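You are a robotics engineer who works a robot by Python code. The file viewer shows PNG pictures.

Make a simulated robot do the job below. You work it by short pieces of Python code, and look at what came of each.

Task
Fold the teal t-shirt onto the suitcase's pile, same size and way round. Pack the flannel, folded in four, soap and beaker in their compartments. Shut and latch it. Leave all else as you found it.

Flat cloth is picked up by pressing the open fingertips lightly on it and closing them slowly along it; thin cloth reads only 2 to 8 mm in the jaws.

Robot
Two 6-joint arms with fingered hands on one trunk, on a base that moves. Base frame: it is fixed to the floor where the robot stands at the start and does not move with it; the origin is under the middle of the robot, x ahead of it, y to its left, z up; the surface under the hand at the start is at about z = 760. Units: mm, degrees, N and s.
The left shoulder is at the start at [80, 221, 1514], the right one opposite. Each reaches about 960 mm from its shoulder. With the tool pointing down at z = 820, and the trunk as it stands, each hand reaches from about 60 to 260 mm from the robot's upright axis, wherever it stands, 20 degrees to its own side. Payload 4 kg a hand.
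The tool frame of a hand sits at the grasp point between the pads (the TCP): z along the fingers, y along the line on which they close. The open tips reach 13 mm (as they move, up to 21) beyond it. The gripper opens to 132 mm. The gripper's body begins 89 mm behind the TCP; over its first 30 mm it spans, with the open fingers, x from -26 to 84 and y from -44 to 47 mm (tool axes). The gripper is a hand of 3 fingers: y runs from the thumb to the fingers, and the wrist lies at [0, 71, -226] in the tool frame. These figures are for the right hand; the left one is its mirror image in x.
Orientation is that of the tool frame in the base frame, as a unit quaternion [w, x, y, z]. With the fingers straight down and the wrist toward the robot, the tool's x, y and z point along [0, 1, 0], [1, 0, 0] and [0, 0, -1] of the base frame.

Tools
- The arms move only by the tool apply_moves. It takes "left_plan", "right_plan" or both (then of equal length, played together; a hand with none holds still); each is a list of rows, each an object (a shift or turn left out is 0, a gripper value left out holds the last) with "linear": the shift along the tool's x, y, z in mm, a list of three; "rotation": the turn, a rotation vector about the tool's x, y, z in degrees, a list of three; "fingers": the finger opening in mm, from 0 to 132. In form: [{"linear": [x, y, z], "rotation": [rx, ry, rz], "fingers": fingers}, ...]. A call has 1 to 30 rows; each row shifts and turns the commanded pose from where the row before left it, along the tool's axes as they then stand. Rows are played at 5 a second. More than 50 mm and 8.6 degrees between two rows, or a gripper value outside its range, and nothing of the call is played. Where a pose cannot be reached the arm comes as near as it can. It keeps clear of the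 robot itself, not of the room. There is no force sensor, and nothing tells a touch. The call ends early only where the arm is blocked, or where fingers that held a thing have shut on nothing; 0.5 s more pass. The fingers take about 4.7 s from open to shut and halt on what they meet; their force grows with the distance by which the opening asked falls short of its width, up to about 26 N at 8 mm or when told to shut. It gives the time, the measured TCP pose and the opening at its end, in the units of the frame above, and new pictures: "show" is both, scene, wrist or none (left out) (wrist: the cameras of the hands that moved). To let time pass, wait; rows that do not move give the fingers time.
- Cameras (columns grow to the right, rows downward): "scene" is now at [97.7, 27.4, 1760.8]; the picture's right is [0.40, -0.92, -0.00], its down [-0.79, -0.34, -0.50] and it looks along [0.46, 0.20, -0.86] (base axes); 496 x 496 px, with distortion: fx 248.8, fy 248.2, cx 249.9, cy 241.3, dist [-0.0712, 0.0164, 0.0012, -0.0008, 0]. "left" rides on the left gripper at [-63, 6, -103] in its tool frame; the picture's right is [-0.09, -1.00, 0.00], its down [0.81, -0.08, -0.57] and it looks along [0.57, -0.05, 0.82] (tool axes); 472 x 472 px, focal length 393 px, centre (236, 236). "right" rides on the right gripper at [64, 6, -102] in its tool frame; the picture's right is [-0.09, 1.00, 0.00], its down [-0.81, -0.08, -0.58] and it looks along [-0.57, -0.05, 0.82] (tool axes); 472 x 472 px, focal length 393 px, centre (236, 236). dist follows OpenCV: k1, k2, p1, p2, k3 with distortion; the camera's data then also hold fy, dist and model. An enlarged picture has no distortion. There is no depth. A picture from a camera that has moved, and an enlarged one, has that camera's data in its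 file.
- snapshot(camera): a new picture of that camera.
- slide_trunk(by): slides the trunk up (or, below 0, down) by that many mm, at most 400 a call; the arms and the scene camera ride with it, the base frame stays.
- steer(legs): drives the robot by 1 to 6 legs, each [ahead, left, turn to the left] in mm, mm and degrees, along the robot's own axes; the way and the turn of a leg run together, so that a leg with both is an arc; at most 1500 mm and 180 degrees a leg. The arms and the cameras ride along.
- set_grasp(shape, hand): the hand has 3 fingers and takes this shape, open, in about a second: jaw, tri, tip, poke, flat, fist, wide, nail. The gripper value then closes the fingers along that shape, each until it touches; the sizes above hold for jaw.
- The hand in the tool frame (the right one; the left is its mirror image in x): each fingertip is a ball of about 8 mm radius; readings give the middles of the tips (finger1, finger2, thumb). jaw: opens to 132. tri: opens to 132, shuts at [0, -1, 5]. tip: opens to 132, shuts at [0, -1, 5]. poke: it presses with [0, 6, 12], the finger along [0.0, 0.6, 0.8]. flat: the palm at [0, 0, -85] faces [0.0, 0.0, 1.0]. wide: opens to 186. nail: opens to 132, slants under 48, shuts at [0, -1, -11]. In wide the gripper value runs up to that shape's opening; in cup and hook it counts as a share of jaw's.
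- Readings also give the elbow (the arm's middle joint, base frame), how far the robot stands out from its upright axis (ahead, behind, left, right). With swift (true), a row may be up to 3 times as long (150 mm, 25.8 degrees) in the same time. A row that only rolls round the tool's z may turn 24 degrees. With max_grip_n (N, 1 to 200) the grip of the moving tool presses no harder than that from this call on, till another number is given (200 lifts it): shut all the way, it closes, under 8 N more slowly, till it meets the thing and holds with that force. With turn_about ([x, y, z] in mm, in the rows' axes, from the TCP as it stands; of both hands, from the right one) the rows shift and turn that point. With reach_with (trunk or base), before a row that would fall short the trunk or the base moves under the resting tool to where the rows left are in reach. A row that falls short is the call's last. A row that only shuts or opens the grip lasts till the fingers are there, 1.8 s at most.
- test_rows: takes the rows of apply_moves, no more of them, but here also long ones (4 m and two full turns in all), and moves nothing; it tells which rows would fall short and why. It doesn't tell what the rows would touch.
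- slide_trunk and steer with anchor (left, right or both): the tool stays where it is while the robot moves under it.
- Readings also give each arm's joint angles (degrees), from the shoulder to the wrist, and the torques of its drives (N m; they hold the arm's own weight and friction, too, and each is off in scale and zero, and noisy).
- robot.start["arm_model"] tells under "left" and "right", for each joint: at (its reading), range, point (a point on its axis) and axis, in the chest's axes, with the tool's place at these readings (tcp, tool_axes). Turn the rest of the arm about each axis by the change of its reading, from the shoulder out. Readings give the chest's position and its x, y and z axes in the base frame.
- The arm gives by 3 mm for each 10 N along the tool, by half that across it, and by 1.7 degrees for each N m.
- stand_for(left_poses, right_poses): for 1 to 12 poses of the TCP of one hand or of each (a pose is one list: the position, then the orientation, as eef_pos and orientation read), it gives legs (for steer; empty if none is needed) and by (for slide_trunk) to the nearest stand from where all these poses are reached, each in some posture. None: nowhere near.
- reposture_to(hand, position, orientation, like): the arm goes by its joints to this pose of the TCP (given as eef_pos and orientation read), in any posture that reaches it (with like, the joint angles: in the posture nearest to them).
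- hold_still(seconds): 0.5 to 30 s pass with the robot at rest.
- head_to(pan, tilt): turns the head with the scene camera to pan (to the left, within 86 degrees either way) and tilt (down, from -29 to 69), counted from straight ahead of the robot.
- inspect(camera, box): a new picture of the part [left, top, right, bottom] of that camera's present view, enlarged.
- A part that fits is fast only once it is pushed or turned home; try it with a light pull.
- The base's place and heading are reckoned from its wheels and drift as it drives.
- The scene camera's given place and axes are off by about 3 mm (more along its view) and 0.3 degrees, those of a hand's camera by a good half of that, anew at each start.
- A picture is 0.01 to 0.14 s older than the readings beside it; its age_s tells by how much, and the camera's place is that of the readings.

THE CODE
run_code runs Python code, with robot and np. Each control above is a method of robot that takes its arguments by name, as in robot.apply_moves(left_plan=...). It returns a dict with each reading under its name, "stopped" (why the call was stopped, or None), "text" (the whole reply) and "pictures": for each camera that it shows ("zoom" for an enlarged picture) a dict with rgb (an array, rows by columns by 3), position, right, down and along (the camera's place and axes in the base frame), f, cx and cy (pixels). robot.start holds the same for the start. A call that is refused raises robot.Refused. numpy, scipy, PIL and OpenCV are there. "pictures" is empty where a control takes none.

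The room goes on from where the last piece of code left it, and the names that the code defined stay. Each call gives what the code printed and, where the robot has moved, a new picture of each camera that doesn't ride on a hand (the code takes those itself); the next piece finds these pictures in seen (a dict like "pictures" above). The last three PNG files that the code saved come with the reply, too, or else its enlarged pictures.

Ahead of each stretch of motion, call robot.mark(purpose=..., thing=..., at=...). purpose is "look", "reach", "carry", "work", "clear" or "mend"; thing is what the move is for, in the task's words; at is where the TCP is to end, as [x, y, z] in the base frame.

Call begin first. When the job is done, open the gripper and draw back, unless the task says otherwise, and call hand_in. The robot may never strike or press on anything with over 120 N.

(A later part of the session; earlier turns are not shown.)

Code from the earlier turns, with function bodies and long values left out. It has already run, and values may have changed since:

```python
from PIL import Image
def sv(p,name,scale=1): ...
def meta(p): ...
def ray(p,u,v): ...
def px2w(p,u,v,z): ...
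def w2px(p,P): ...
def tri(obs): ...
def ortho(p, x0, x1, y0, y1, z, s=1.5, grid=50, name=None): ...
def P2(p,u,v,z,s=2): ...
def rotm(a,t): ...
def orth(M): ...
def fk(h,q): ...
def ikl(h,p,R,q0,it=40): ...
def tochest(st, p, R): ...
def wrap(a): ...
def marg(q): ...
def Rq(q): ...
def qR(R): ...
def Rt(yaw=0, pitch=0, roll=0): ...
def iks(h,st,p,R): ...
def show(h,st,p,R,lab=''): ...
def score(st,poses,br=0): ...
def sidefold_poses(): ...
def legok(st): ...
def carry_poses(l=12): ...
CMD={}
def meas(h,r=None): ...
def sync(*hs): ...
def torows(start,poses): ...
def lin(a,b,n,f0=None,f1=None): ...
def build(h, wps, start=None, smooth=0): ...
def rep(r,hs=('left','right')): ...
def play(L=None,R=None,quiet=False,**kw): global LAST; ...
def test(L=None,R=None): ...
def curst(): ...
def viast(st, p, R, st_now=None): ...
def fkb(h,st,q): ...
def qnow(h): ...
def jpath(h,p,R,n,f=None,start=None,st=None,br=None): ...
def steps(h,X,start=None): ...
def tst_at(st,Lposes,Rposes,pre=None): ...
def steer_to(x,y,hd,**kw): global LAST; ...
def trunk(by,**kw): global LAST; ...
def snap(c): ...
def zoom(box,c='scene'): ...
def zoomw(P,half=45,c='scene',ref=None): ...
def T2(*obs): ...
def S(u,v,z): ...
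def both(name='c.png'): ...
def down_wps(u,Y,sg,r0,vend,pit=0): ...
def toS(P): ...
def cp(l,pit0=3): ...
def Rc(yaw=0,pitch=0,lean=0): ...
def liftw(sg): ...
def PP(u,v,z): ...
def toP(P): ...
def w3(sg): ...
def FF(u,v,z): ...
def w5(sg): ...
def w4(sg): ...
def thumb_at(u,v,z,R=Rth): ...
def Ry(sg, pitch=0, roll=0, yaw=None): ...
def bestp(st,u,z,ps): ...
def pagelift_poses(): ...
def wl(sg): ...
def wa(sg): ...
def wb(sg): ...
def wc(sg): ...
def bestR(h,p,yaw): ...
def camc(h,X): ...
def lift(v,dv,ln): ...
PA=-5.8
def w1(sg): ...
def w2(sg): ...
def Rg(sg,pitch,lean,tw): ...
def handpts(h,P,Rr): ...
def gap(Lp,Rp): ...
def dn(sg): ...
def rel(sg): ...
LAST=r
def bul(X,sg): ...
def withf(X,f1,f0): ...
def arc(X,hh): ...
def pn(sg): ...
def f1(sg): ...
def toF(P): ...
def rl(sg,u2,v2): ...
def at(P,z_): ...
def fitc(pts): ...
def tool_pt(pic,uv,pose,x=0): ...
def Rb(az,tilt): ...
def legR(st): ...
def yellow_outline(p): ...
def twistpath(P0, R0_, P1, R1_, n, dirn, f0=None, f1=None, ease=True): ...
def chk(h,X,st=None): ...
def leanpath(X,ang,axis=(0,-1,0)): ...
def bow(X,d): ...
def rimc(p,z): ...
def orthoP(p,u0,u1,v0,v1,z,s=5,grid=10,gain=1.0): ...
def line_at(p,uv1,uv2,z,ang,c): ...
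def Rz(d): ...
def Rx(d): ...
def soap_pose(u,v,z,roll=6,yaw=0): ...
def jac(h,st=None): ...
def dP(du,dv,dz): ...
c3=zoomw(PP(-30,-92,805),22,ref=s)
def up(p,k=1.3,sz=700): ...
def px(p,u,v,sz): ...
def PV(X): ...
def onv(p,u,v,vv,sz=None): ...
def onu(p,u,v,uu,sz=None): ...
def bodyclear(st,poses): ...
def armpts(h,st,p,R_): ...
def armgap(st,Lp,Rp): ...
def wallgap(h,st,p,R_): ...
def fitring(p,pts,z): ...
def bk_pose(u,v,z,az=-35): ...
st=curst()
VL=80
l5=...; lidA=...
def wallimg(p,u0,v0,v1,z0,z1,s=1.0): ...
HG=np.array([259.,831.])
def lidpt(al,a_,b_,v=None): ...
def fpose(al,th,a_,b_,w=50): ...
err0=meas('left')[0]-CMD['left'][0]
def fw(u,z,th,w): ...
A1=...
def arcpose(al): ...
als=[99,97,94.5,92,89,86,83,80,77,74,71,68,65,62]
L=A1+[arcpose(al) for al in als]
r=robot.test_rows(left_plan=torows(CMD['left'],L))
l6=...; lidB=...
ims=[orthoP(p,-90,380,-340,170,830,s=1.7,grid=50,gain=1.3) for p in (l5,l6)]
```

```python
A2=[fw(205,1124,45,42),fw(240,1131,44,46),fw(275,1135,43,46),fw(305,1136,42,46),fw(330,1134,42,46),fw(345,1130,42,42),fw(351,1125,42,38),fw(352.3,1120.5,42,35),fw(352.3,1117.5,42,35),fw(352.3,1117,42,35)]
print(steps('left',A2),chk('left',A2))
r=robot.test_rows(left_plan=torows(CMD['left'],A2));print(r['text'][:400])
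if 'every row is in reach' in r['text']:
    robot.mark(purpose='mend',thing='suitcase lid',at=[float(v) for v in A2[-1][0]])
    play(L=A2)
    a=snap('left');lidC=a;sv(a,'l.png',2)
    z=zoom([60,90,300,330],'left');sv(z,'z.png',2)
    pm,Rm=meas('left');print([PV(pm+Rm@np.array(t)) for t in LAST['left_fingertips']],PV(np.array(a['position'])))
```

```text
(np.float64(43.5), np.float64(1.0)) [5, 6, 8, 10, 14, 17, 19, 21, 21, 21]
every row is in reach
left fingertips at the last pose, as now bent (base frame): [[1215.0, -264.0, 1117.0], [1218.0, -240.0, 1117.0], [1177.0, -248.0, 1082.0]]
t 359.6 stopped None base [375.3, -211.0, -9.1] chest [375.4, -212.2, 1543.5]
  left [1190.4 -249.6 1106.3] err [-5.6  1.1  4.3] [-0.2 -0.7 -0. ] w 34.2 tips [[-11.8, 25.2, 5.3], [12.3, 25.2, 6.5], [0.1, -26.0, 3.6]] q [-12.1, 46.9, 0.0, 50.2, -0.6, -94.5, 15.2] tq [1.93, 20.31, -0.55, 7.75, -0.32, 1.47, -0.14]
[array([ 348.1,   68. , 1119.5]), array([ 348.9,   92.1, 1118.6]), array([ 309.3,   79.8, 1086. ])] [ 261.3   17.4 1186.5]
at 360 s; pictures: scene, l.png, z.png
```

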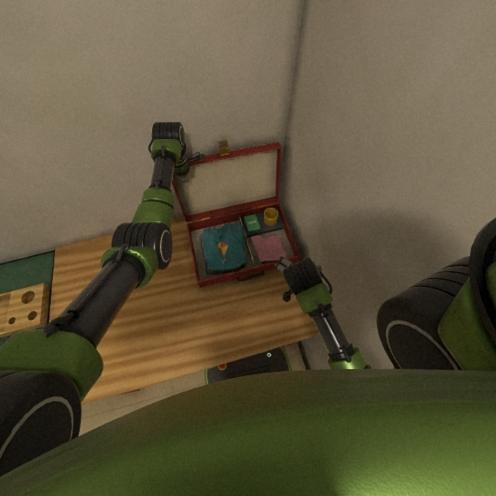

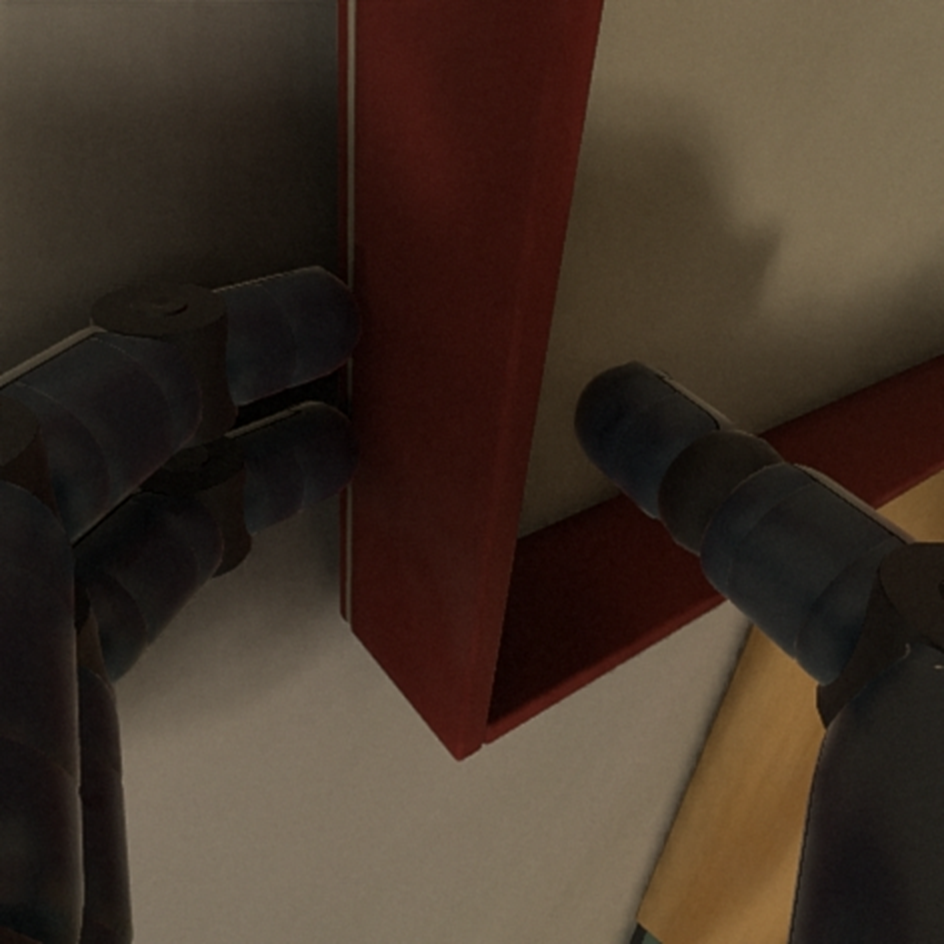

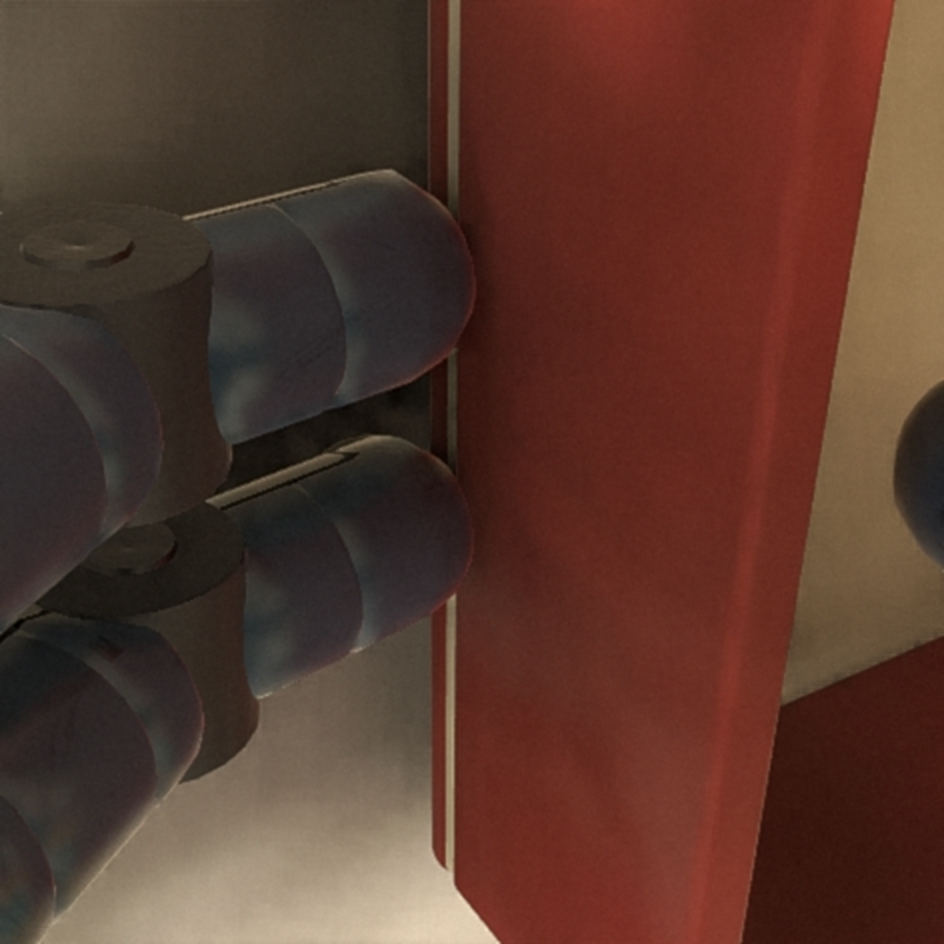

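```python
for vv in (134,136,138): print(vv,'A',onv(lidC,459,761,vv),'B',onv(lidC,343,620,vv))
print('A stereo',PV(T2((lidA,379,512),(lidC,459,761))[0]),T2((lidA,379,512),(lidC,459,761))[1])
for z_ in (1110,1112,1114): print(z_,'back edge',[PV(P2(lidC,u,v,z_)) for u,v in ((338,0),(339,390),(340,612))],[PV(P2(lidA,u,v,z_)) for u,v in ((283,0),(292,260))])
pts,ax=jac('left');print([PV(p_) for p_ in pts])
```

```text
134 A [ 310.3  134.  1120.7] B [ 348.7  134.  1114.2]
136 A [ 311.2  136.  1119.5] B [ 350.2  136.  1112.9]
138 A [ 312.   138.  1118.4] B [ 351.7  138.  1111.7]
A stereo [ 310.7  135.1 1119.8] 0.6
1110 back edge [array([ 354.7,   27.2, 1110. ]), array([ 354.8,   85.4, 1110. ]), array([ 354.7,  139.1, 1110. ])] [array([ 353.8,   34.3, 1110. ]), array([ 354. ,   88.5, 1110. ])]
1112 back edge [array([ 352.3,   27. , 1112. ]), array([ 352.4,   83.7, 1112. ]), array([ 352.3,  135.9, 1112. ])] [array([ 351.1,   34. , 1112. ]), array([ 351.3,   87.3, 1112. ])]
1114 back edge [array([ 349.9,   26.7, 1114. ]), array([ 349.9,   81.9, 1114. ]), array([ 349.9,  132.7, 1114. ])] [array([ 348.4,   33.7, 1114. ]), array([ 348.6,   86. , 1114. ])]
[array([-393.7,  253.8, 1643.6]), array([-393.3,  253.7, 1540. ]), array([-103.6,  174.2, 1312.4]), array([   5.7,  144.3, 1288.7]), array([ 228.2,   82.9, 1318.2]), array([ 231.7,   82.8, 1248.2])]
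at 360 s; pictures: none, as the robot has not moved
```

```python
def ap(al,af,bf,w=35,th=None,e=1.0):
    th=np.interp(al,[0,30,60,78,100],[56,50,46,44,42]) if th is None else th
    Rr=Rc(PA,th,0);return lidpt(al,af,bf)-Rr@np.array([0,w/2+8.3,5])-err0*e,Rr,float(w)
L=[ap(100,296,39.5),ap(100,294.7,38.5)]+[ap(al,294.7,38.5+0.13*(100-al)) for al in (99,97,94.5,92,89.5,88)]
print(steps('left',L),chk('left',L))
robot.mark(purpose='work',thing='suitcase lid',at=[float(v) for v in PP(-20,VL,860)])
play(L=L)
a=snap('left');lidD=a;sv(a,'l.png',2)
def lidco(P,al):
    u=toP(P)[0]-HG[0];z_=P[2]-HG[1];s_,c_=np.sin(np.radians(al)),np.cos(np.radians(al));return round(-u*c_+z_*s_,1),round(u*s_+z_*c_,1)
pm,Rm=meas('left');print([lidco(pm+Rm@np.array(t),88) for t in LAST['left_fingertips']])
```

```text
(np.float64(12.6), np.float64(0.2)) [21, 21, 19, 17, 15, 13, 11, 10]
t 361.9 stopped None base [375.4, -211.0, -9.1] chest [377.5, -212.5, 1543.6]
  left [1131.7 -243.4 1116.5] err [-1.3  0.9  5.1] [-0.3 -0.6 -0.1] w 35.5 tips [[-11.2, 25.5, 5.2], [12.5, 26.5, 5.0], [0.1, -26.0, 3.6]] q [-13.6, 34.8, 0.0, 73.6, -0.8, -104.7, 16.6] tq [0.34, 12.25, -0.74, 4.06, 0.35, -1.01, -0.1]
[(np.float64(298.2), np.float64(40.4)), (np.float64(298.9), np.float64(41.1)), (np.float64(265.0), np.float64(1.0))]
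at 362 s; pictures: scene, l.png
```

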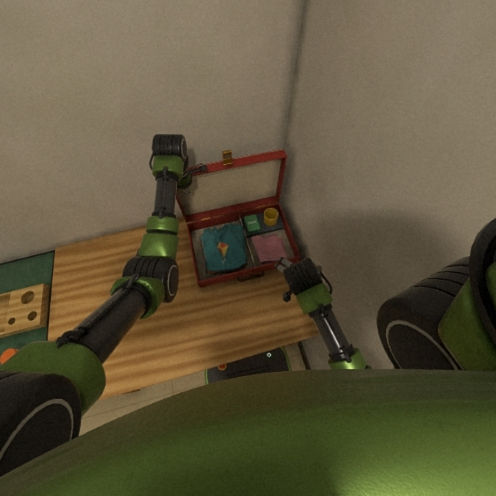

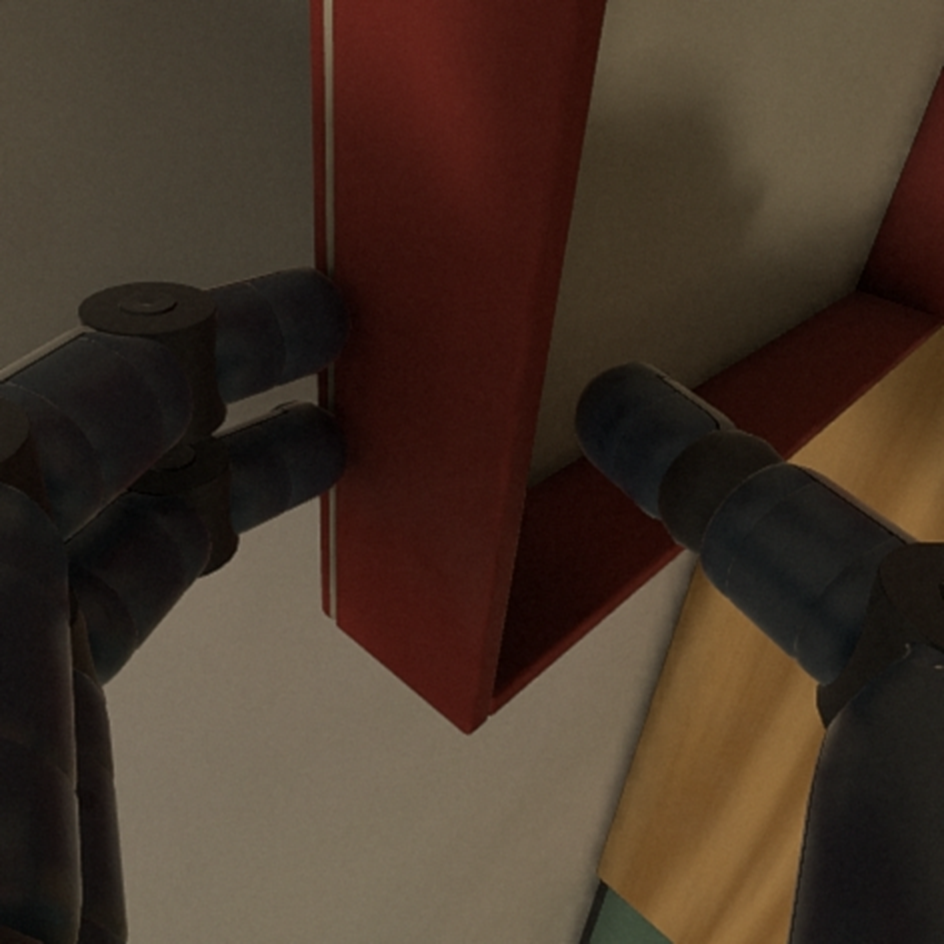

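```python
A_=onv(lidD,469,735,135.3);B_=onv(lidD,324,610,135.3);print(A_,B_,'angle',90+np.degrees(np.arctan2(A_[0]-260,A_[2]-831)),lidco(PP(B_[0],0,B_[2]),88))
def tp(al,at_,bt,w,th=None,e=0.7):
    th=np.interp(al,[0,30,60,78,100],[56,50,46,44,42]) if th is None else th
    Rr=Rc(PA,th,0);return lidpt(al,at_,bt)-Rr@np.array([0,-w/2-8.5,4])-err0*e,Rr,float(w)
L=[ap(al,294.9,40.1+0.11*(88-al),35) for al in (86,83,79.5,76,72.5,69)]+[ap(65.5,295.3,42.6,35),ap(62,296,43.3,36)]
L+=[tp(58.5,282,-8,41),tp(55,282,-9,44)]+[tp(al,282.3,-9,44) for al in (51,47,43,39,35)]+[tp(31,282.5,-8.5,47),tp(27.5,282.5,-8.5,47),tp(24.5,282.5,-8.5,47),tp(22,282.5,-8.5,47)]
print(steps('left',L),chk('left',L),[armgap(st,l,CMD['right']) for l in L][::3])
print([lidco(l[0],al) for l,al in zip(L,(86,83,79.5,76,72.5,69,65.5,62,58.5,55,51,47,43,39,35,31,27.5,24.5,22))])
r=robot.test_rows(left_plan=torows(CMD['left'],L));print(r['text'][:400])
if 'every row is in reach' in r['text']:
    play(L=L)
    a,b=both('c.png');lidE=a;lidER=b
    s=snap('scene');l7=zoomw(PP(-10,-60,900),55,ref=s);sv(l7,'l7.png',2)
```

```text
[ 254.3  135.3 1124.6] [ 295.5  135.3 1124.9] angle 88.8877897774637 (np.float64(292.4), np.float64(46.7))
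(np.float64(19.8), np.float64(0.6)) [9, 8, 6, 5, 4, 4, 4, 4, 5, 6, 8, 10, 13, 16, 19, 22, 25, 28, 31] [218, 214, 205, 200, 171, 151, 146]
[(np.float64(280.8), np.float64(18.9)), (np.float64(281.8), np.float64(18.7)), (np.float64(283.1), np.float64(18.3)), (np.float64(284.3), np.float64(18.1)), (np.float64(285.6), np.float64(17.9)), (np.float64(286.9), np.float64(17.8)), (np.float64(288.6), np.float64(17.8)), (np.float64(290.5), np.float64(17.7)), (np.float64(291.6), np.float64(19.7)), (np.float64(290.5), np.float64(20.5)), (np.float64(288.9), np.float64(21.0)), (np.float64(287.1), np.float64(21.3)), (np.float64(285.2), np.float64(21.6)), (np.float64(283.4), np.float64(21.7)), (np.float64(281.5), np.float64(21.7)), (np.float64(279.7), np.float64(23.5)), (np.float64(278.1), np.float64(23.3)), (np.float64(276.8), np.float64(23.1)), (np.float64(275.6), np.float64(22.9))]
every row is in reach
left fingertips at the last pose, as now bent (base frame): [[895.0, -232.0, 974.0], [897.0, -208.0, 974.0], [863.0, -217.0, 933.0]]
t 366.3 stopped None base [375.5, -211.0, -9.1] chest [376.9, -212.1, 1543.5]
  left [ 875.9 -217.1  956.5] err [-2.   1.1  1. ] [-0.3 -0.1  0.1] w 45.8 tips [[-12.7, 31.2, 6.0], [12.3, 31.3, 5.2], [0.3, -32.2, 3.8]] q [-28.7, -9.4, 0.0, 103.2, -5.9, -83.7, 32.2] tq [0.42, 4.34, -1.13, 7.91, -0.26, 0.23, -0.05]
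at 366 s; pictures: scene, c.png, l7.png
```

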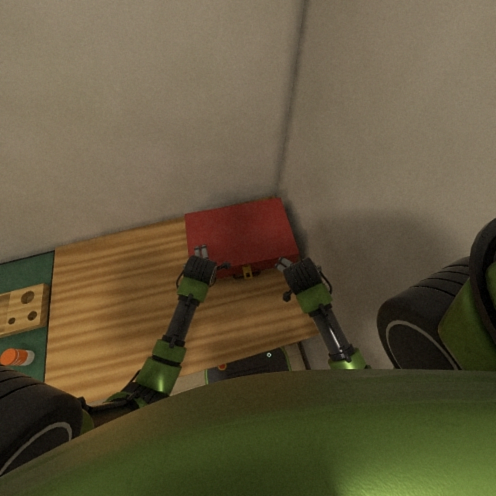

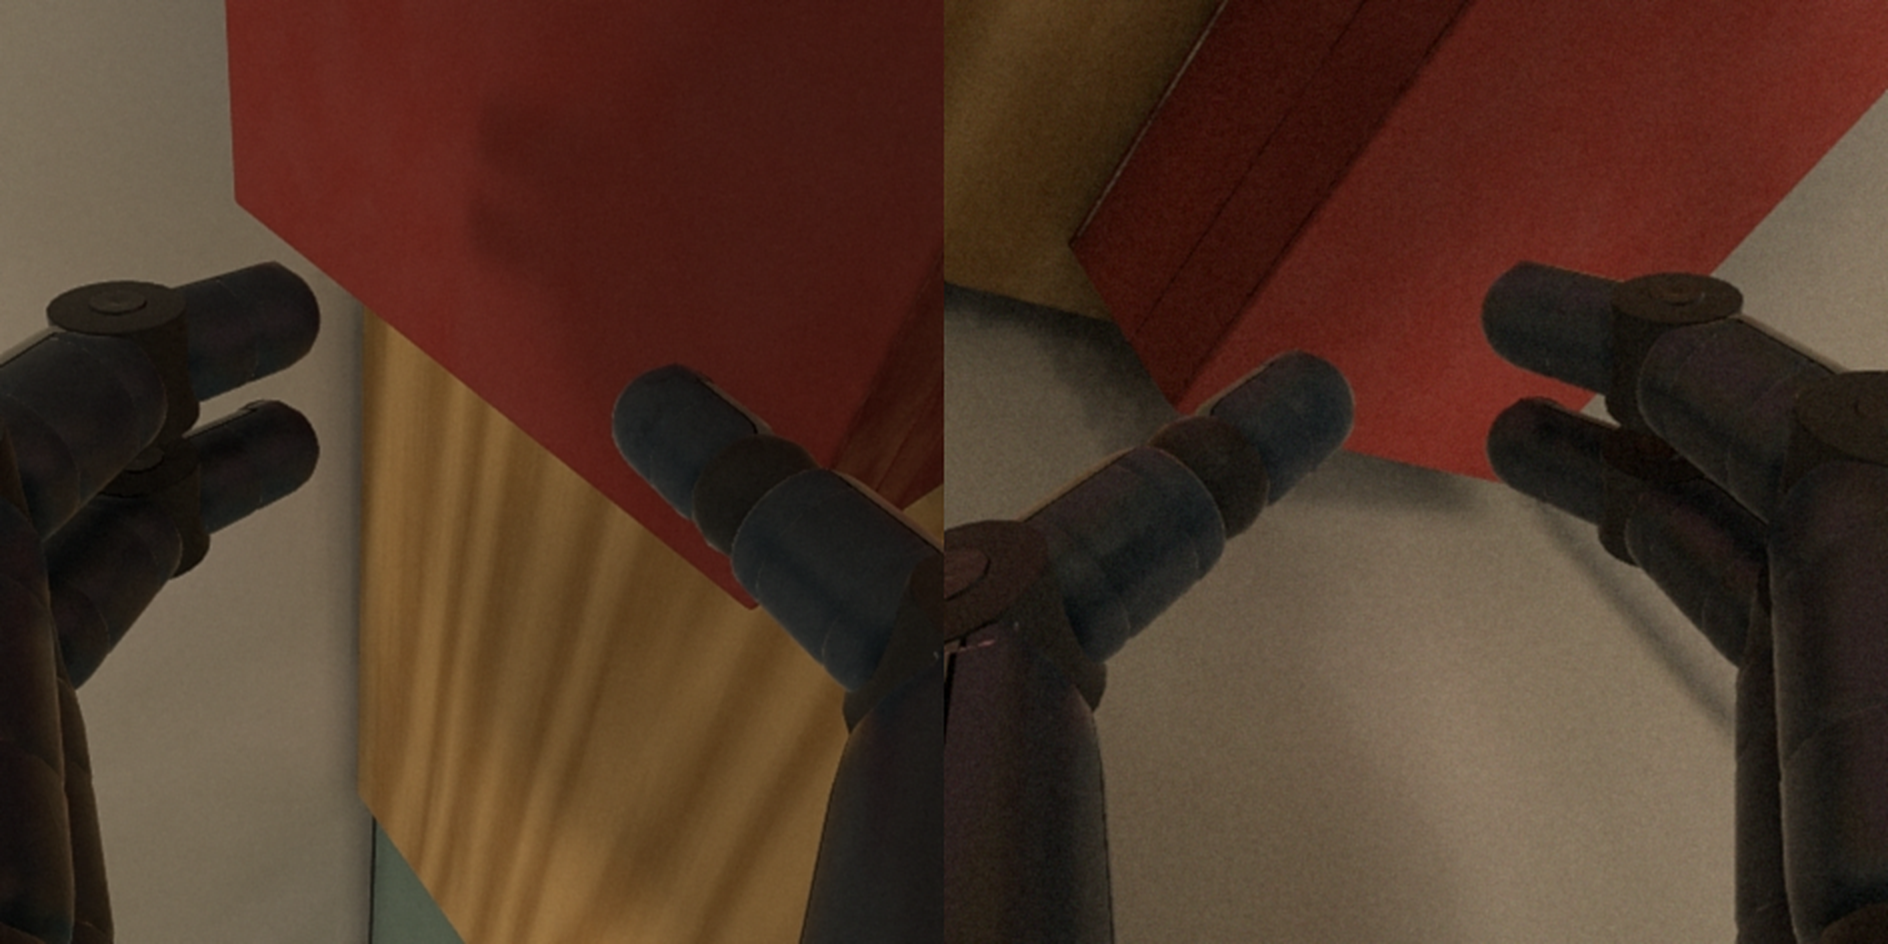

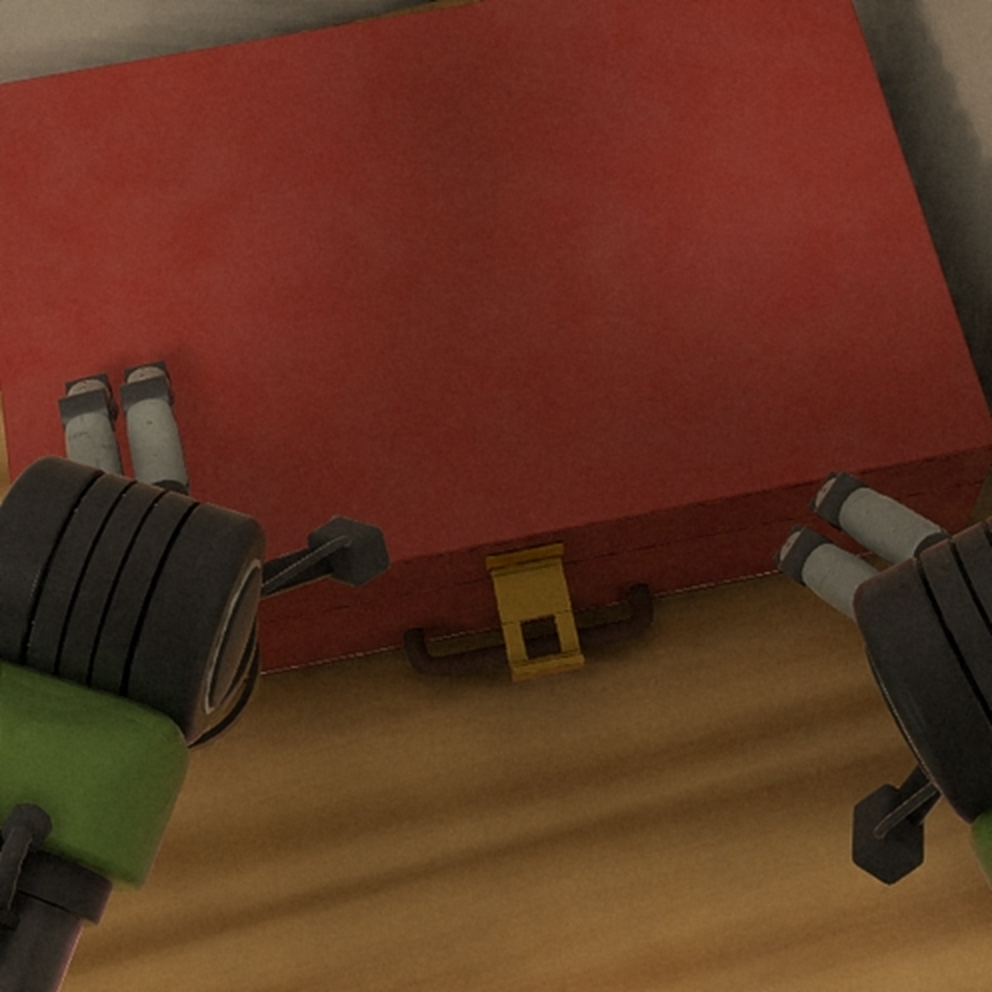

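```python
l8=zoomw(np.array([950,-390,850.]),80,ref=s)
h8=zoomw(PP(-55,-82,840),18,ref=s)
Image.fromarray(up(h8,1.6,992)).save('h8.png')
Image.fromarray(orthoP(l8,-120,300,-340,170,871,s=2,grid=50,gain=1.3)).save('o.png')
print('lid corners by left cam',[PV(P2(lidE,u,v,871)) for u,v in ((236,202),(752,610),(940,262))])
print('right cam: seam',[onu(lidER,u-944,v,-34) for u,v in ((1135,345),(1362,0))],'top',[onu(lidER,u-944,v,-34) for u,v in ((1178,412),(1478,0))],'bottom',[onu(lidER,u-944,v,-34) for u,v in ((1068,243),(1228,0))])
print(PV(P2(lidER,1068-944,243,759.5)),PV(P2(lidER,1228-944,0,759.5)))
```

```text
lid corners by left cam [array([291.5, 135.5, 871. ]), array([ -6. , 152.4, 871. ]), array([-13. ,  59.2, 871. ])]
right cam: seam [array([ -34. , -285.8,  833.1]), array([ -34. , -136. ,  839.4])] top [array([ -34. , -285.7,  873. ]), array([ -34. , -116.4,  881.6])] bottom [array([ -34. , -286.7,  761.2]), array([ -34. , -165.1,  777.1])]
[ -33.  -287.5  759.5] [ -22.7 -166.5  759.5]
at 366 s; pictures: h8.png, o.png
```

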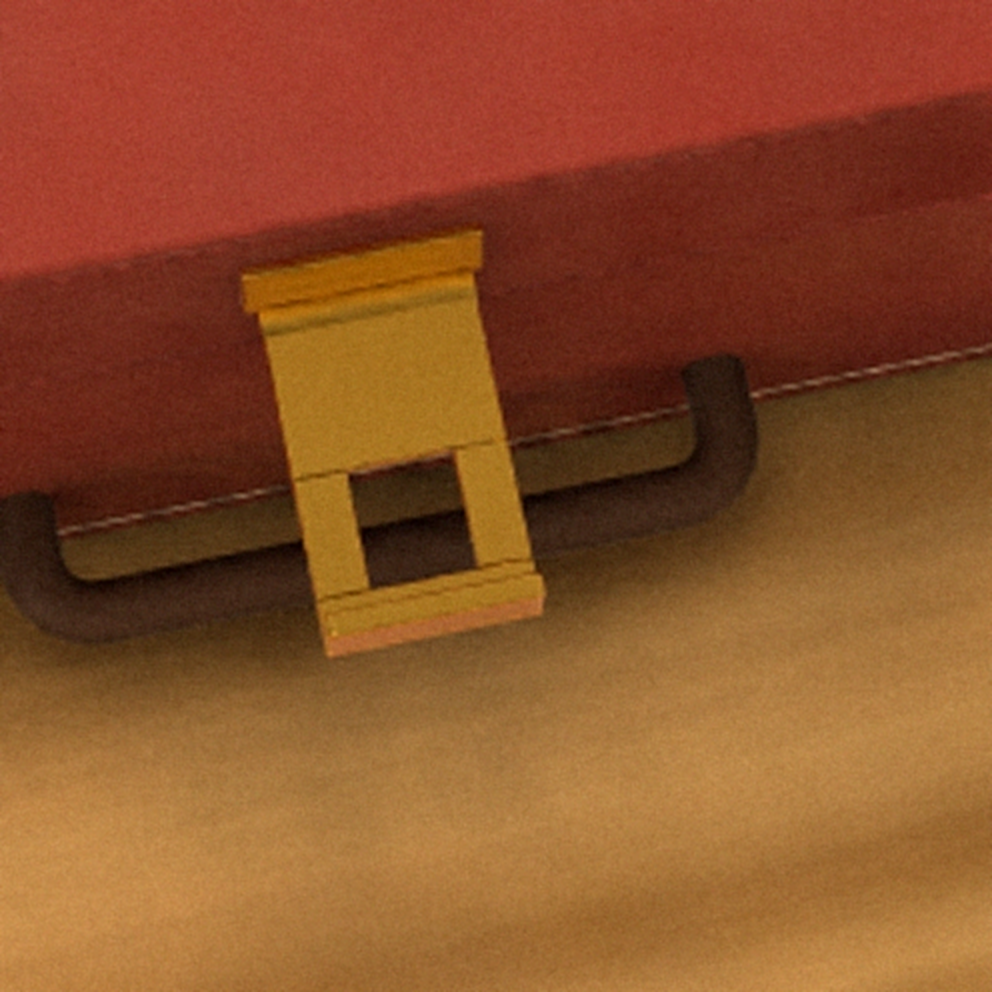

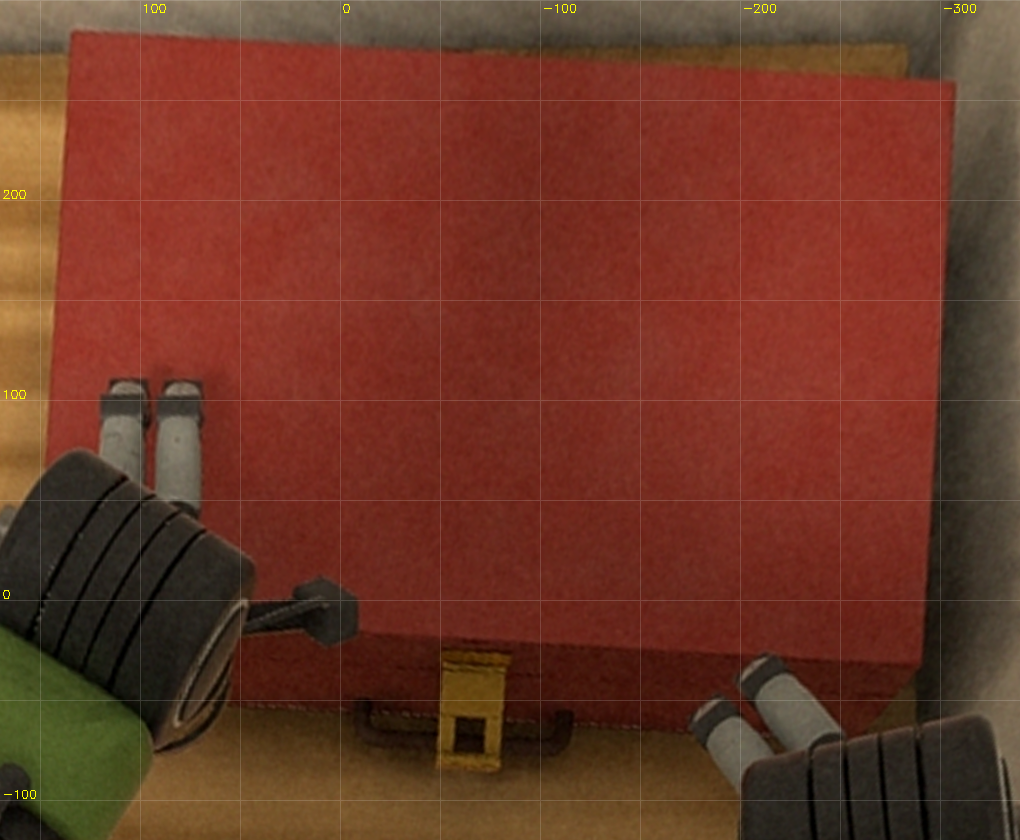

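```python
QA=PA-3.45
def onplane(p,u,v,P0,nrm,sz=None):
    q=px(p,u,v,sz) if sz else (p,(u+.5)/2-.5,(v+.5)/2-.5)
    o,d=ray(*q);return o+d*((P0-o)@nrm)/(d@nrm)
QO=PP(-19.8,-67,0)
def QQ(u,v,z): return QO+Rz(QA)@np.array([u,v,0.])+np.array([0,0,z])
def toQ(P): return np.round(Rz(-QA)@(np.array(P)-QO),1)
eu=Rz(QA)@np.array([1.,0,0]);ev=Rz(QA)@np.array([0,1.,0])
print('top edge',[toQ(px2w(*px(h8,u,v,992),871)) for u,v in ((0,277),(990,90))])
print('block top at face',[toQ(onplane(h8,u,v,QO,eu,992)) for u,v in ((243,275),(481,231))])
for z_ in (848,852,856): print(z_,'barrel',[toQ(px2w(*px(h8,u,v,992),z_)) for u,v in ((262,322),(476,284))],'plate end',[toQ(px2w(*px(h8,u,v,992),z_+4)) for u,v in ((328,657),(543,613))],'lip top',[toQ(px2w(*px(h8,u,v,992),z_+17)) for u,v in ((324,628),(541,585))])
print('handle roots',[toQ(onplane(h8,u,v,QO,eu,992)) for u,v in ((25,492),(712,356))],'seam',[toQ(onplane(h8,u,v,QO,eu,992)) for u,v in ((850,218),)],'bottom',[toQ(onplane(h8,u,v,QO,eu,992)) for u,v in ((850,380),)])
print('stud (old frame)',[onu(c3,u,v,-31,900) for u,v in ((392,478),(443,463))],[PV(px2w(*px(c3,u,v,900),818)) for u,v in ((404,516),(456,501))])
def th_pose(u,z,th,w,v=0,yaw=0):
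    Rr=Rc(QA+yaw,th,0);return QQ(u,v,z)-Rr@np.array([0,-w/2-8.5,4]),Rr,float(w)
Rpre=th_pose(-50,905,45,88);Rend=th_pose(-27,801,58,88)
for x in (Rpre,Rend): show('right',st,*x[:2])
for u,v in ((120,10),(160,10),(160,30)):
  for pt,yw in ((5,-10),(10,-10),(10,-30),(15,-20)):
    Lp=(QQ(u,v,882),Ry(1,pt,0,yw));print(u,v,pt,yw,round(score(st,[('left',*Lp)])),armgap(st,Lp,Rpre),armgap(st,Lp,Rend))
```

```text
top edge [array([  0.4,  49.9, 871. ]), array([ -0.3, -97.4, 871. ])]
block top at face [array([  0. ,  14.7, 855.1]), array([ -0. , -21.2, 854.2])]
848 barrel [array([ -5.,  13., 848.]), array([ -5.6, -19.2, 848. ])] plate end [array([-59.2,  13.7, 852. ]), array([-59. , -17.9, 852. ])] lip top [array([-59.3,  14.1, 865. ]), array([-59.3, -17.4, 865. ])]
852 barrel [array([ -6.6,  13.2, 852. ]), array([ -7.2, -18.9, 852. ])] plate end [array([-60.5,  13.9, 856. ]), array([-60.4, -17.5, 856. ])] lip top [array([-60.7,  14.3, 869. ]), array([-60.7, -17.1, 869. ])]
856 barrel [array([ -8.2,  13.4, 856. ]), array([ -8.8, -18.6, 856. ])] plate end [array([-61.9,  14.1, 860. ]), array([-61.7, -17.2, 860. ])] lip top [array([-62.1,  14.5, 873. ]), array([-62.1, -16.7, 873. ])]
handle roots [array([ -0. ,  51.3, 784.4]), array([ -0. , -58.4, 784.9])] seam [array([  0. , -78.4, 831.2])] bottom [array([  0. , -81.9, 762.3])]
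stud (old frame) [array([-31. , -80.3, 807.2]), array([-31. , -89.9, 805.8])] [array([-41.4, -78.8, 818. ]), array([-41.9, -88.2, 818. ])]
 right [-28. -12. 107.  -2. -90.  28.] m 25 alt m -14 elbow [ 383. -454. 1165.] wrist [ 708. -341. 1154.]
 right [-31. -12.  85. -11. -58.  36.] m 54 alt m -5 elbow [ 386. -456. 1165.] wrist [ 677. -336. 1027.]
120 10 5 -10 20 52 91
120 10 10 -10 26 52 91
120 10 10 -30 18 57 91
120 10 15 -20 28 48 89
160 10 5 -10 -8 65 130
160 10 10 -10 9 53 119
Traceback (most recent call last):
  File "code180", line 20, in <module>
    Lp=(QQ(u,v,882),Ry(1,pt,0,yw));print(u,v,pt,yw,round(score(st,[('left',*Lp)])),armgap(st,Lp,Rpre),armgap(st,Lp,Rend))
                                                                                   ~~~~~~^^^^^^^^^^^^
  File "code162", line 10, in armgap
    return round(min(np.linalg.norm(a_-b_)-r1-r2 for a_,r1 in A for b_,r2 in B))
                                                              ^
TypeError: 'NoneType' object is not iterable
at 366 s; pictures: none, as the robot has not moved
```

```python
HV=-2.5
RLs=Ry(1,8,0,-10);pLs=QQ(115,10,882)-err0*0.7
X=twistpath(*CMD['left'],pLs+[0,0,22],RLs,13,1,47,22)
L=X+[(pLs+[0,0,dz],RLs,22) for dz in (10,3,-1.5,-4.5)]
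Rpre=th_pose(-55,897,45,88,HV)
n=len(L)
X=twistpath(*CMD['right'],Rpre[0],Rpre[1],n-4,-1,20,88)
R=[(*CMD['right'],20)]*4+X
print(steps('left',L),chk('left',L));print(steps('right',R),chk('right',R));print([armgap(st,l,r_) for l,r_ in zip(L,R)])
print([round(min(p_[2]-r_ for p_,r_ in handpts('left',*l[:2]))) for l in L])
r=robot.test_rows(left_plan=torows(CMD['left'],L),right_plan=torows(CMD['right'],R));print(r['text'][:500])
if 'every row is in reach' in r['text'] and min(armgap(st,l,r_) for l,r_ in zip(L,R))>20:
    robot.mark(purpose='reach',thing='suitcase latch',at=[float(v) for v in Rpre[0]])
    play(L,R)
    a,b=both('c.png');hA=b
    pm,Rm=meas('right');print([toQ(pm+Rm@np.array(t)) for t in LAST['right_fingertips']],toQ(b['position']))
```

```text
(np.float64(13.5), np.float64(7.4)) [30, 29, 29, 30, 31, 32, 34, 36, 39, 42, 45, 49, 53, 51, 49, 47, 47]
(np.float64(12.1), np.float64(3.5)) [17, 17, 17, 17, 19, 18, 17, 17, 17, 17, 18, 18, 20, 21, 22, 24, 26]
[142, 142, 146, 150, 137, 125, 115, 106, 98, 92, 89, 89, 88, 80, 71, 63, 56]
[935, 932, 929, 925, 922, 918, 914, 909, 905, 901, 897, 893, 889, 877, 870, 866, 863]
every row is in reach
left fingertips at the last pose, as now bent (base frame): [[964.0, -342.0, 874.0], [941.0, -337.0, 871.0], [941.0, -401.0, 874.0]]
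right fingertips at the last pose, as now bent (base frame): [[827.0, -350.0, 947.0], [823.0, -374.0, 947.0], [799.0, -358.0, 922.0]]
t 371.2 stopped None base [375.5, -211.0, -9.1] chest [374.6, -210.4, 1543.6]
  left [ 946.8 -369.   889.9] err [-1.1  1.  13.4] [0.6 0.1 0.1] w 22.8 tips [[-12.0, 19.4, 6.0], [11.4, 19.1, 3.9], [0.2, -20.8, 4.4]] q [-24.4, 26.5, 0.0, 50.9, 38.9, -59.4, 95.9] tq [-0.11, 4.35, -0.82, -0.06, 0.02, 0.54, -0.46]
  right [ 809.7 -359.   937.8] err [-1.   0.8  0.8] [-0.  -0.5  0.1] w 87.6 tips [[12.2, 50.9, 5.3], [-11.0, 52.0, 5.9], [0.2, -53.0, 4.0]] q [-28.7, -12.7, 0.0, 105.1, -2.6, -87.7, 28.7] tq [-0.43, 5.36, -0.1, 10.45, -0.01, 0.32, 0.19]
[array([ 17.6,  10.4, 970.4]), array([ 18.9, -12.8, 970.7]), array([-56.1,  -1.7, 897.2])] [ -89.4   60.8 1013.2]
at 371 s; pictures: scene, c.png
```

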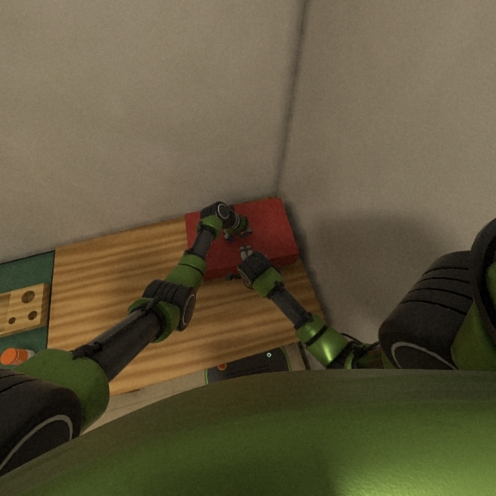

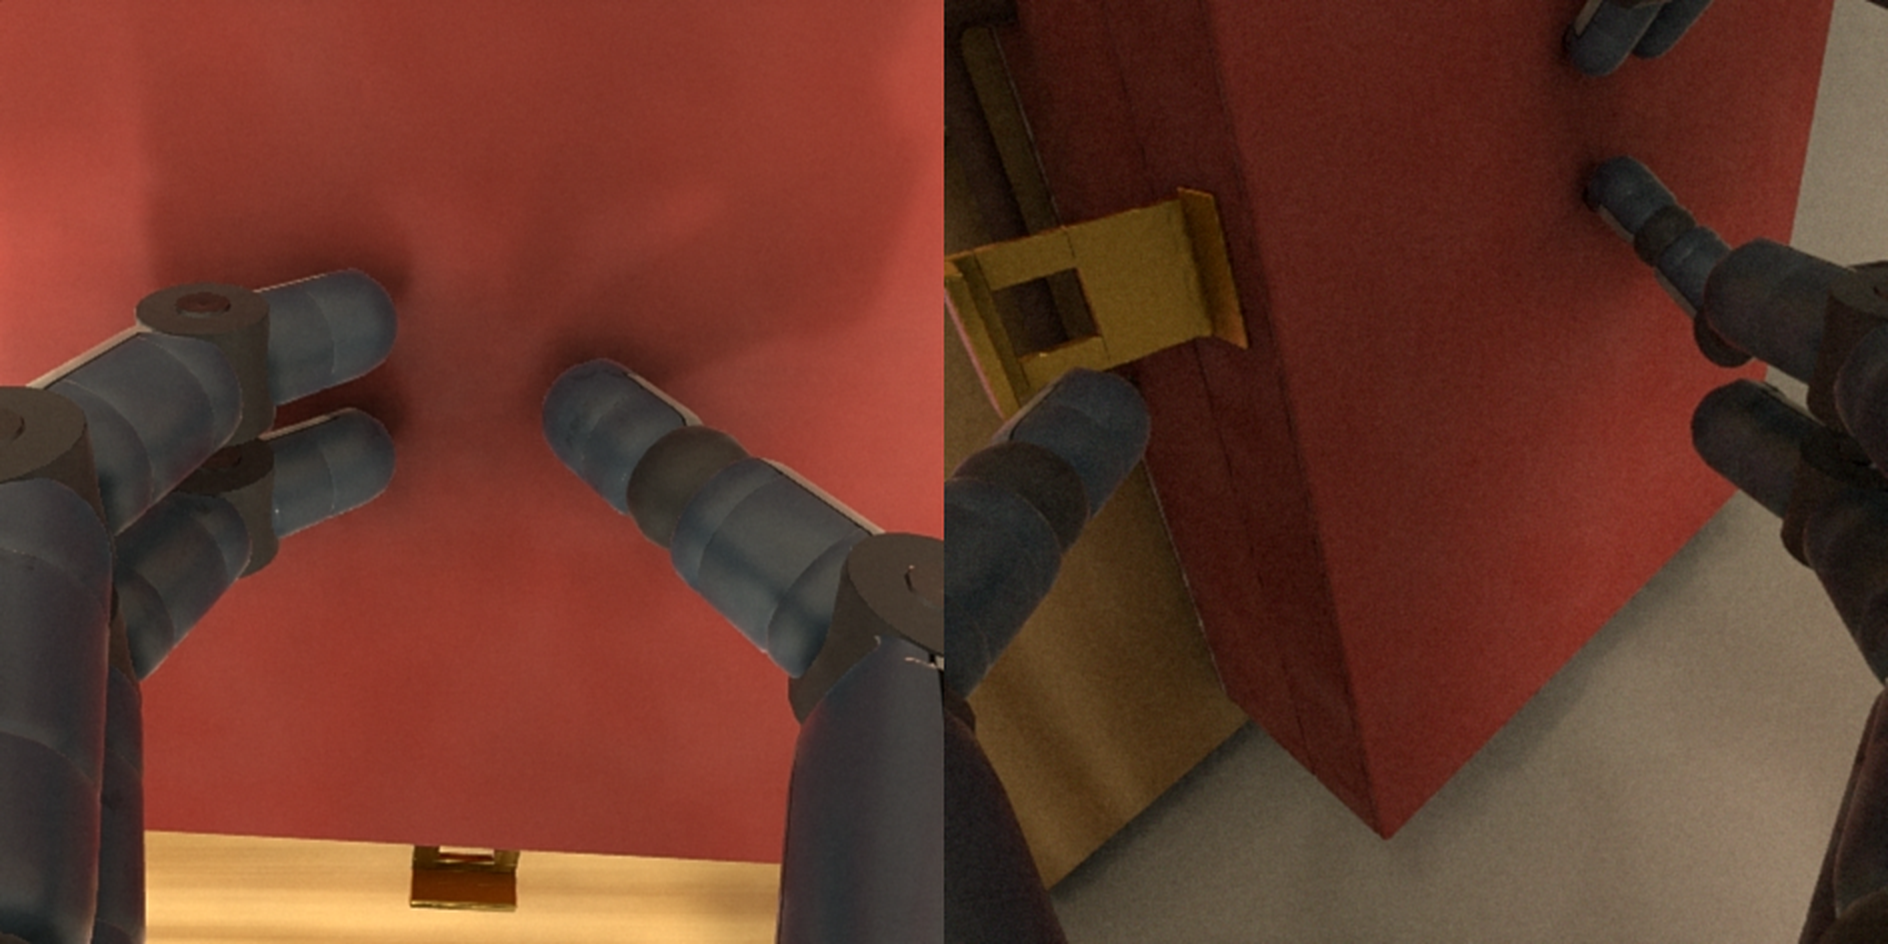

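```python
hAL=a
zA=zoom([0,60,200,260],'right');Image.fromarray(up(zA,1.8,944)).save('z.png')
print('FR top corner',toQ(T2((hA,1387-944,840),(lidER,1178-944,414))[0]))
for u0 in (-3,0,3):
    print(u0,'top',[toQ(onplane(hA,u-944,v,QQ(u0,0,0),eu)) for u,v in ((1207,0),(1387,840))],'seam',[toQ(onplane(hA,u-944,v,QQ(u0,0,0),eu)) for u,v in ((1103,15),(1315,775))],'bottom',[toQ(onplane(hA,u-944,v,QQ(u0,0,0),eu)) for u,v in ((1030,150),(1230,698))])
for z_ in (871,874,877): print(z_,'left cam edge',[toQ(P2(hAL,u,v,z_)) for u,v in ((150,831),(780,863))],'right cam edge',[toQ(P2(hA,u-944,v,z_)) for u,v in ((1207,0),(1387,840))])
def T3(*o): 
    X,e=tri(list(o));return toQ(X),np.round(np.abs(e).max(),1)
print('block L',T3(px(hA,1215-944,196,944),px(h8,243,275,992)),'block R',T3(px(hA,1248-944,349,944),px(h8,481,231,992)))
print('lip top R outer',T3(px(hA,1003-944,420,944),px(hAL,515,908,944)),T3(px(hAL,515,908,944),px(h8,541,585,992)),'L',T3(px(hAL,411,905,944),px(h8,324,628,992)))
print('window',T3(px(hA,1078-944,267,944),px(h8,349,474,992)),T3(px(hA,1101-944,336,944),px(h8,455,455,992)))
```

```text
FR top corner [   1.1 -220.9  872.2]
-3 top [array([ -3. ,  52.9, 876.6]), array([  -3. , -207.3,  879.4])] seam [array([ -3. ,  50.9, 837. ]), array([  -3. , -208.7,  838.1])] bottom [array([ -3. ,  18.4, 771.2]), array([  -3. , -210.3,  778.5])]
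0 top [array([ -0. ,  52.7, 871.9]), array([   0. , -216.6,  874.7])] seam [array([  0. ,  50.5, 830.8]), array([   0., -218.,  832.])] bottom [array([  0. ,  16.9, 762.8]), array([   0. , -219.8,  770.3])]
3 top [array([  3. ,  52.4, 867.2]), array([   3. , -225.9,  870.1])] seam [array([  3. ,  50.2, 824.7]), array([   3. , -227.4,  825.9])] bottom [array([  3. ,  15.5, 754.4]), array([   3. , -229.2,  762.2])]
871 left cam edge [array([ -5.8,  78.5, 871. ]), array([ -5.8, -77. , 871. ])] right cam edge [array([  0.6,  52.6, 871. ]), array([   2.4, -224.1,  871. ])]
874 left cam edge [array([ -1.8,  77.1, 874. ]), array([ -1.8, -74.9, 874. ])] right cam edge [array([ -1.3,  52.8, 874. ]), array([   0.5, -218.1,  874. ])]
877 left cam edge [array([  2.1,  75.6, 877. ]), array([  2.1, -72.7, 877. ])] right cam edge [array([ -3.2,  53. , 877. ]), array([  -1.5, -212.1,  877. ])]
block L (array([  0.5,  15.3, 856.4]), np.float64(2.8)) block R (array([ -0.1, -20.7, 856.5]), np.float64(2.5))
lip top R outer (array([-55.6, -15.6, 852.1]), np.float64(2.6)) (array([-55.2, -17.5, 852.9]), np.float64(3.0)) L (array([-55.3,  13.9, 853.5]), np.float64(1.2))
window (array([-25.2,   4.3, 834.8]), np.float64(3.0)) (array([-26.4, -11.5, 837.3]), np.float64(3.1))
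at 371 s; pictures: z.png
```

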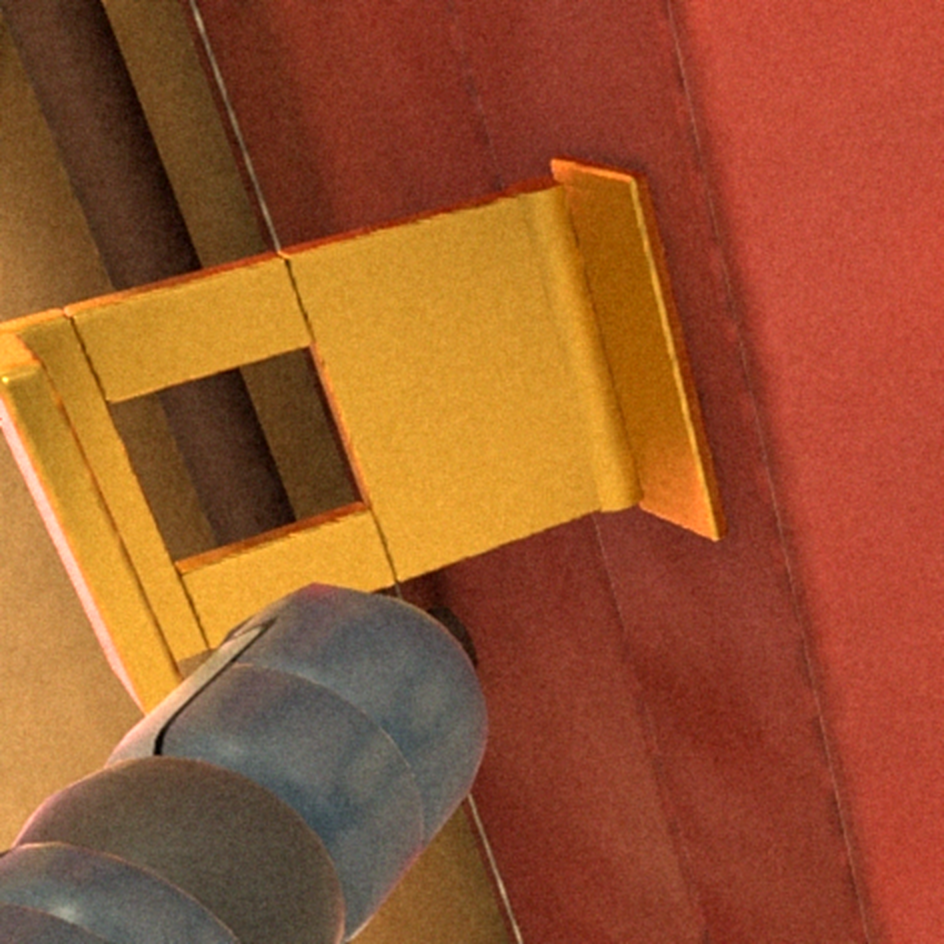

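```python
for vv in (12.5,13.5,14.5):
    print(vv,{k:toQ(onplane(zA,u,v,QQ(0,vv,0),ev,944))[[0,2]].tolist() for k,(u,v) in dict(barrel=(540,190),seam1=(288,260),seam2=(68,316),liproot=(18,338),lipin=(38,370),lipout=(2,381)).items()})
    print('  base',[toQ(onplane(zA,u,v,QQ(0,vv+2,0),ev,944))[[0,2]].tolist() for u,v in ((552,162),(636,179))])
for vv in (-17.5,-18.5,-19.5):
    print(vv,{k:toQ(onplane(zA,u,v,QQ(0,vv,0),ev,944))[[0,2]].tolist() for k,(u,v) in dict(barrel=(618,511),seam1=(396,583)).items()},[toQ(onplane(zA,u,v,QQ(0,vv-2,0),ev,944))[[0,2]].tolist() for u,v in ((716,538),)])
print('handle bar',[toQ(px2w(*px(zA,u,v,944),z_)) for z_ in (778,783) for u,v in ((50,0),(250,520))], [toQ(px2w(*px(h8,u,v,992),z_)) for z_ in (778,783) for u,v in ((200,592),)])
```

```text
12.5 {'barrel': [1.0, 838.0], 'seam1': [-24.2, 835.2], 'seam2': [-43.1, 831.6], 'liproot': [-48.1, 833.5], 'lipin': [-50.1, 844.1], 'lipout': [-53.0, 844.0]}
  base [[3.5, 837.3], [4.2, 851.3]]
13.5 {'barrel': [-0.8, 841.6], 'seam1': [-25.6, 838.9], 'seam2': [-44.1, 835.3], 'liproot': [-49.0, 837.3], 'lipin': [-51.0, 847.6], 'lipout': [-53.7, 847.5]}
  base [[1.5, 841.1], [2.2, 854.8]]
14.5 {'barrel': [-2.7, 845.3], 'seam1': [-26.9, 842.6], 'seam2': [-45.0, 839.1], 'liproot': [-49.8, 841.0], 'lipin': [-51.8, 851.1], 'lipout': [-54.5, 851.0]}
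  base [[-0.6, 844.9], [0.2, 858.3]]
-17.5 {'barrel': [-4.6, 847.6], 'seam1': [-27.3, 842.6]} [[-0.2, 858.1]]
-18.5 {'barrel': [-3.6, 845.5], 'seam1': [-26.5, 840.4]} [[0.9, 856.2]]
-19.5 {'barrel': [-2.5, 843.4], 'seam1': [-25.7, 838.2]} [[2.0, 854.2]]
handle bar [array([-18.5,  29.8, 778. ]), array([-18.8, -31.7, 778. ]), array([-20. ,  30.4, 783. ]), array([-20.3, -29.7, 783. ])] [array([-19.4,  27.5, 778. ]), array([-21.2,  27.7, 783. ])]
at 371 s; pictures: none, as the robot has not moved
```

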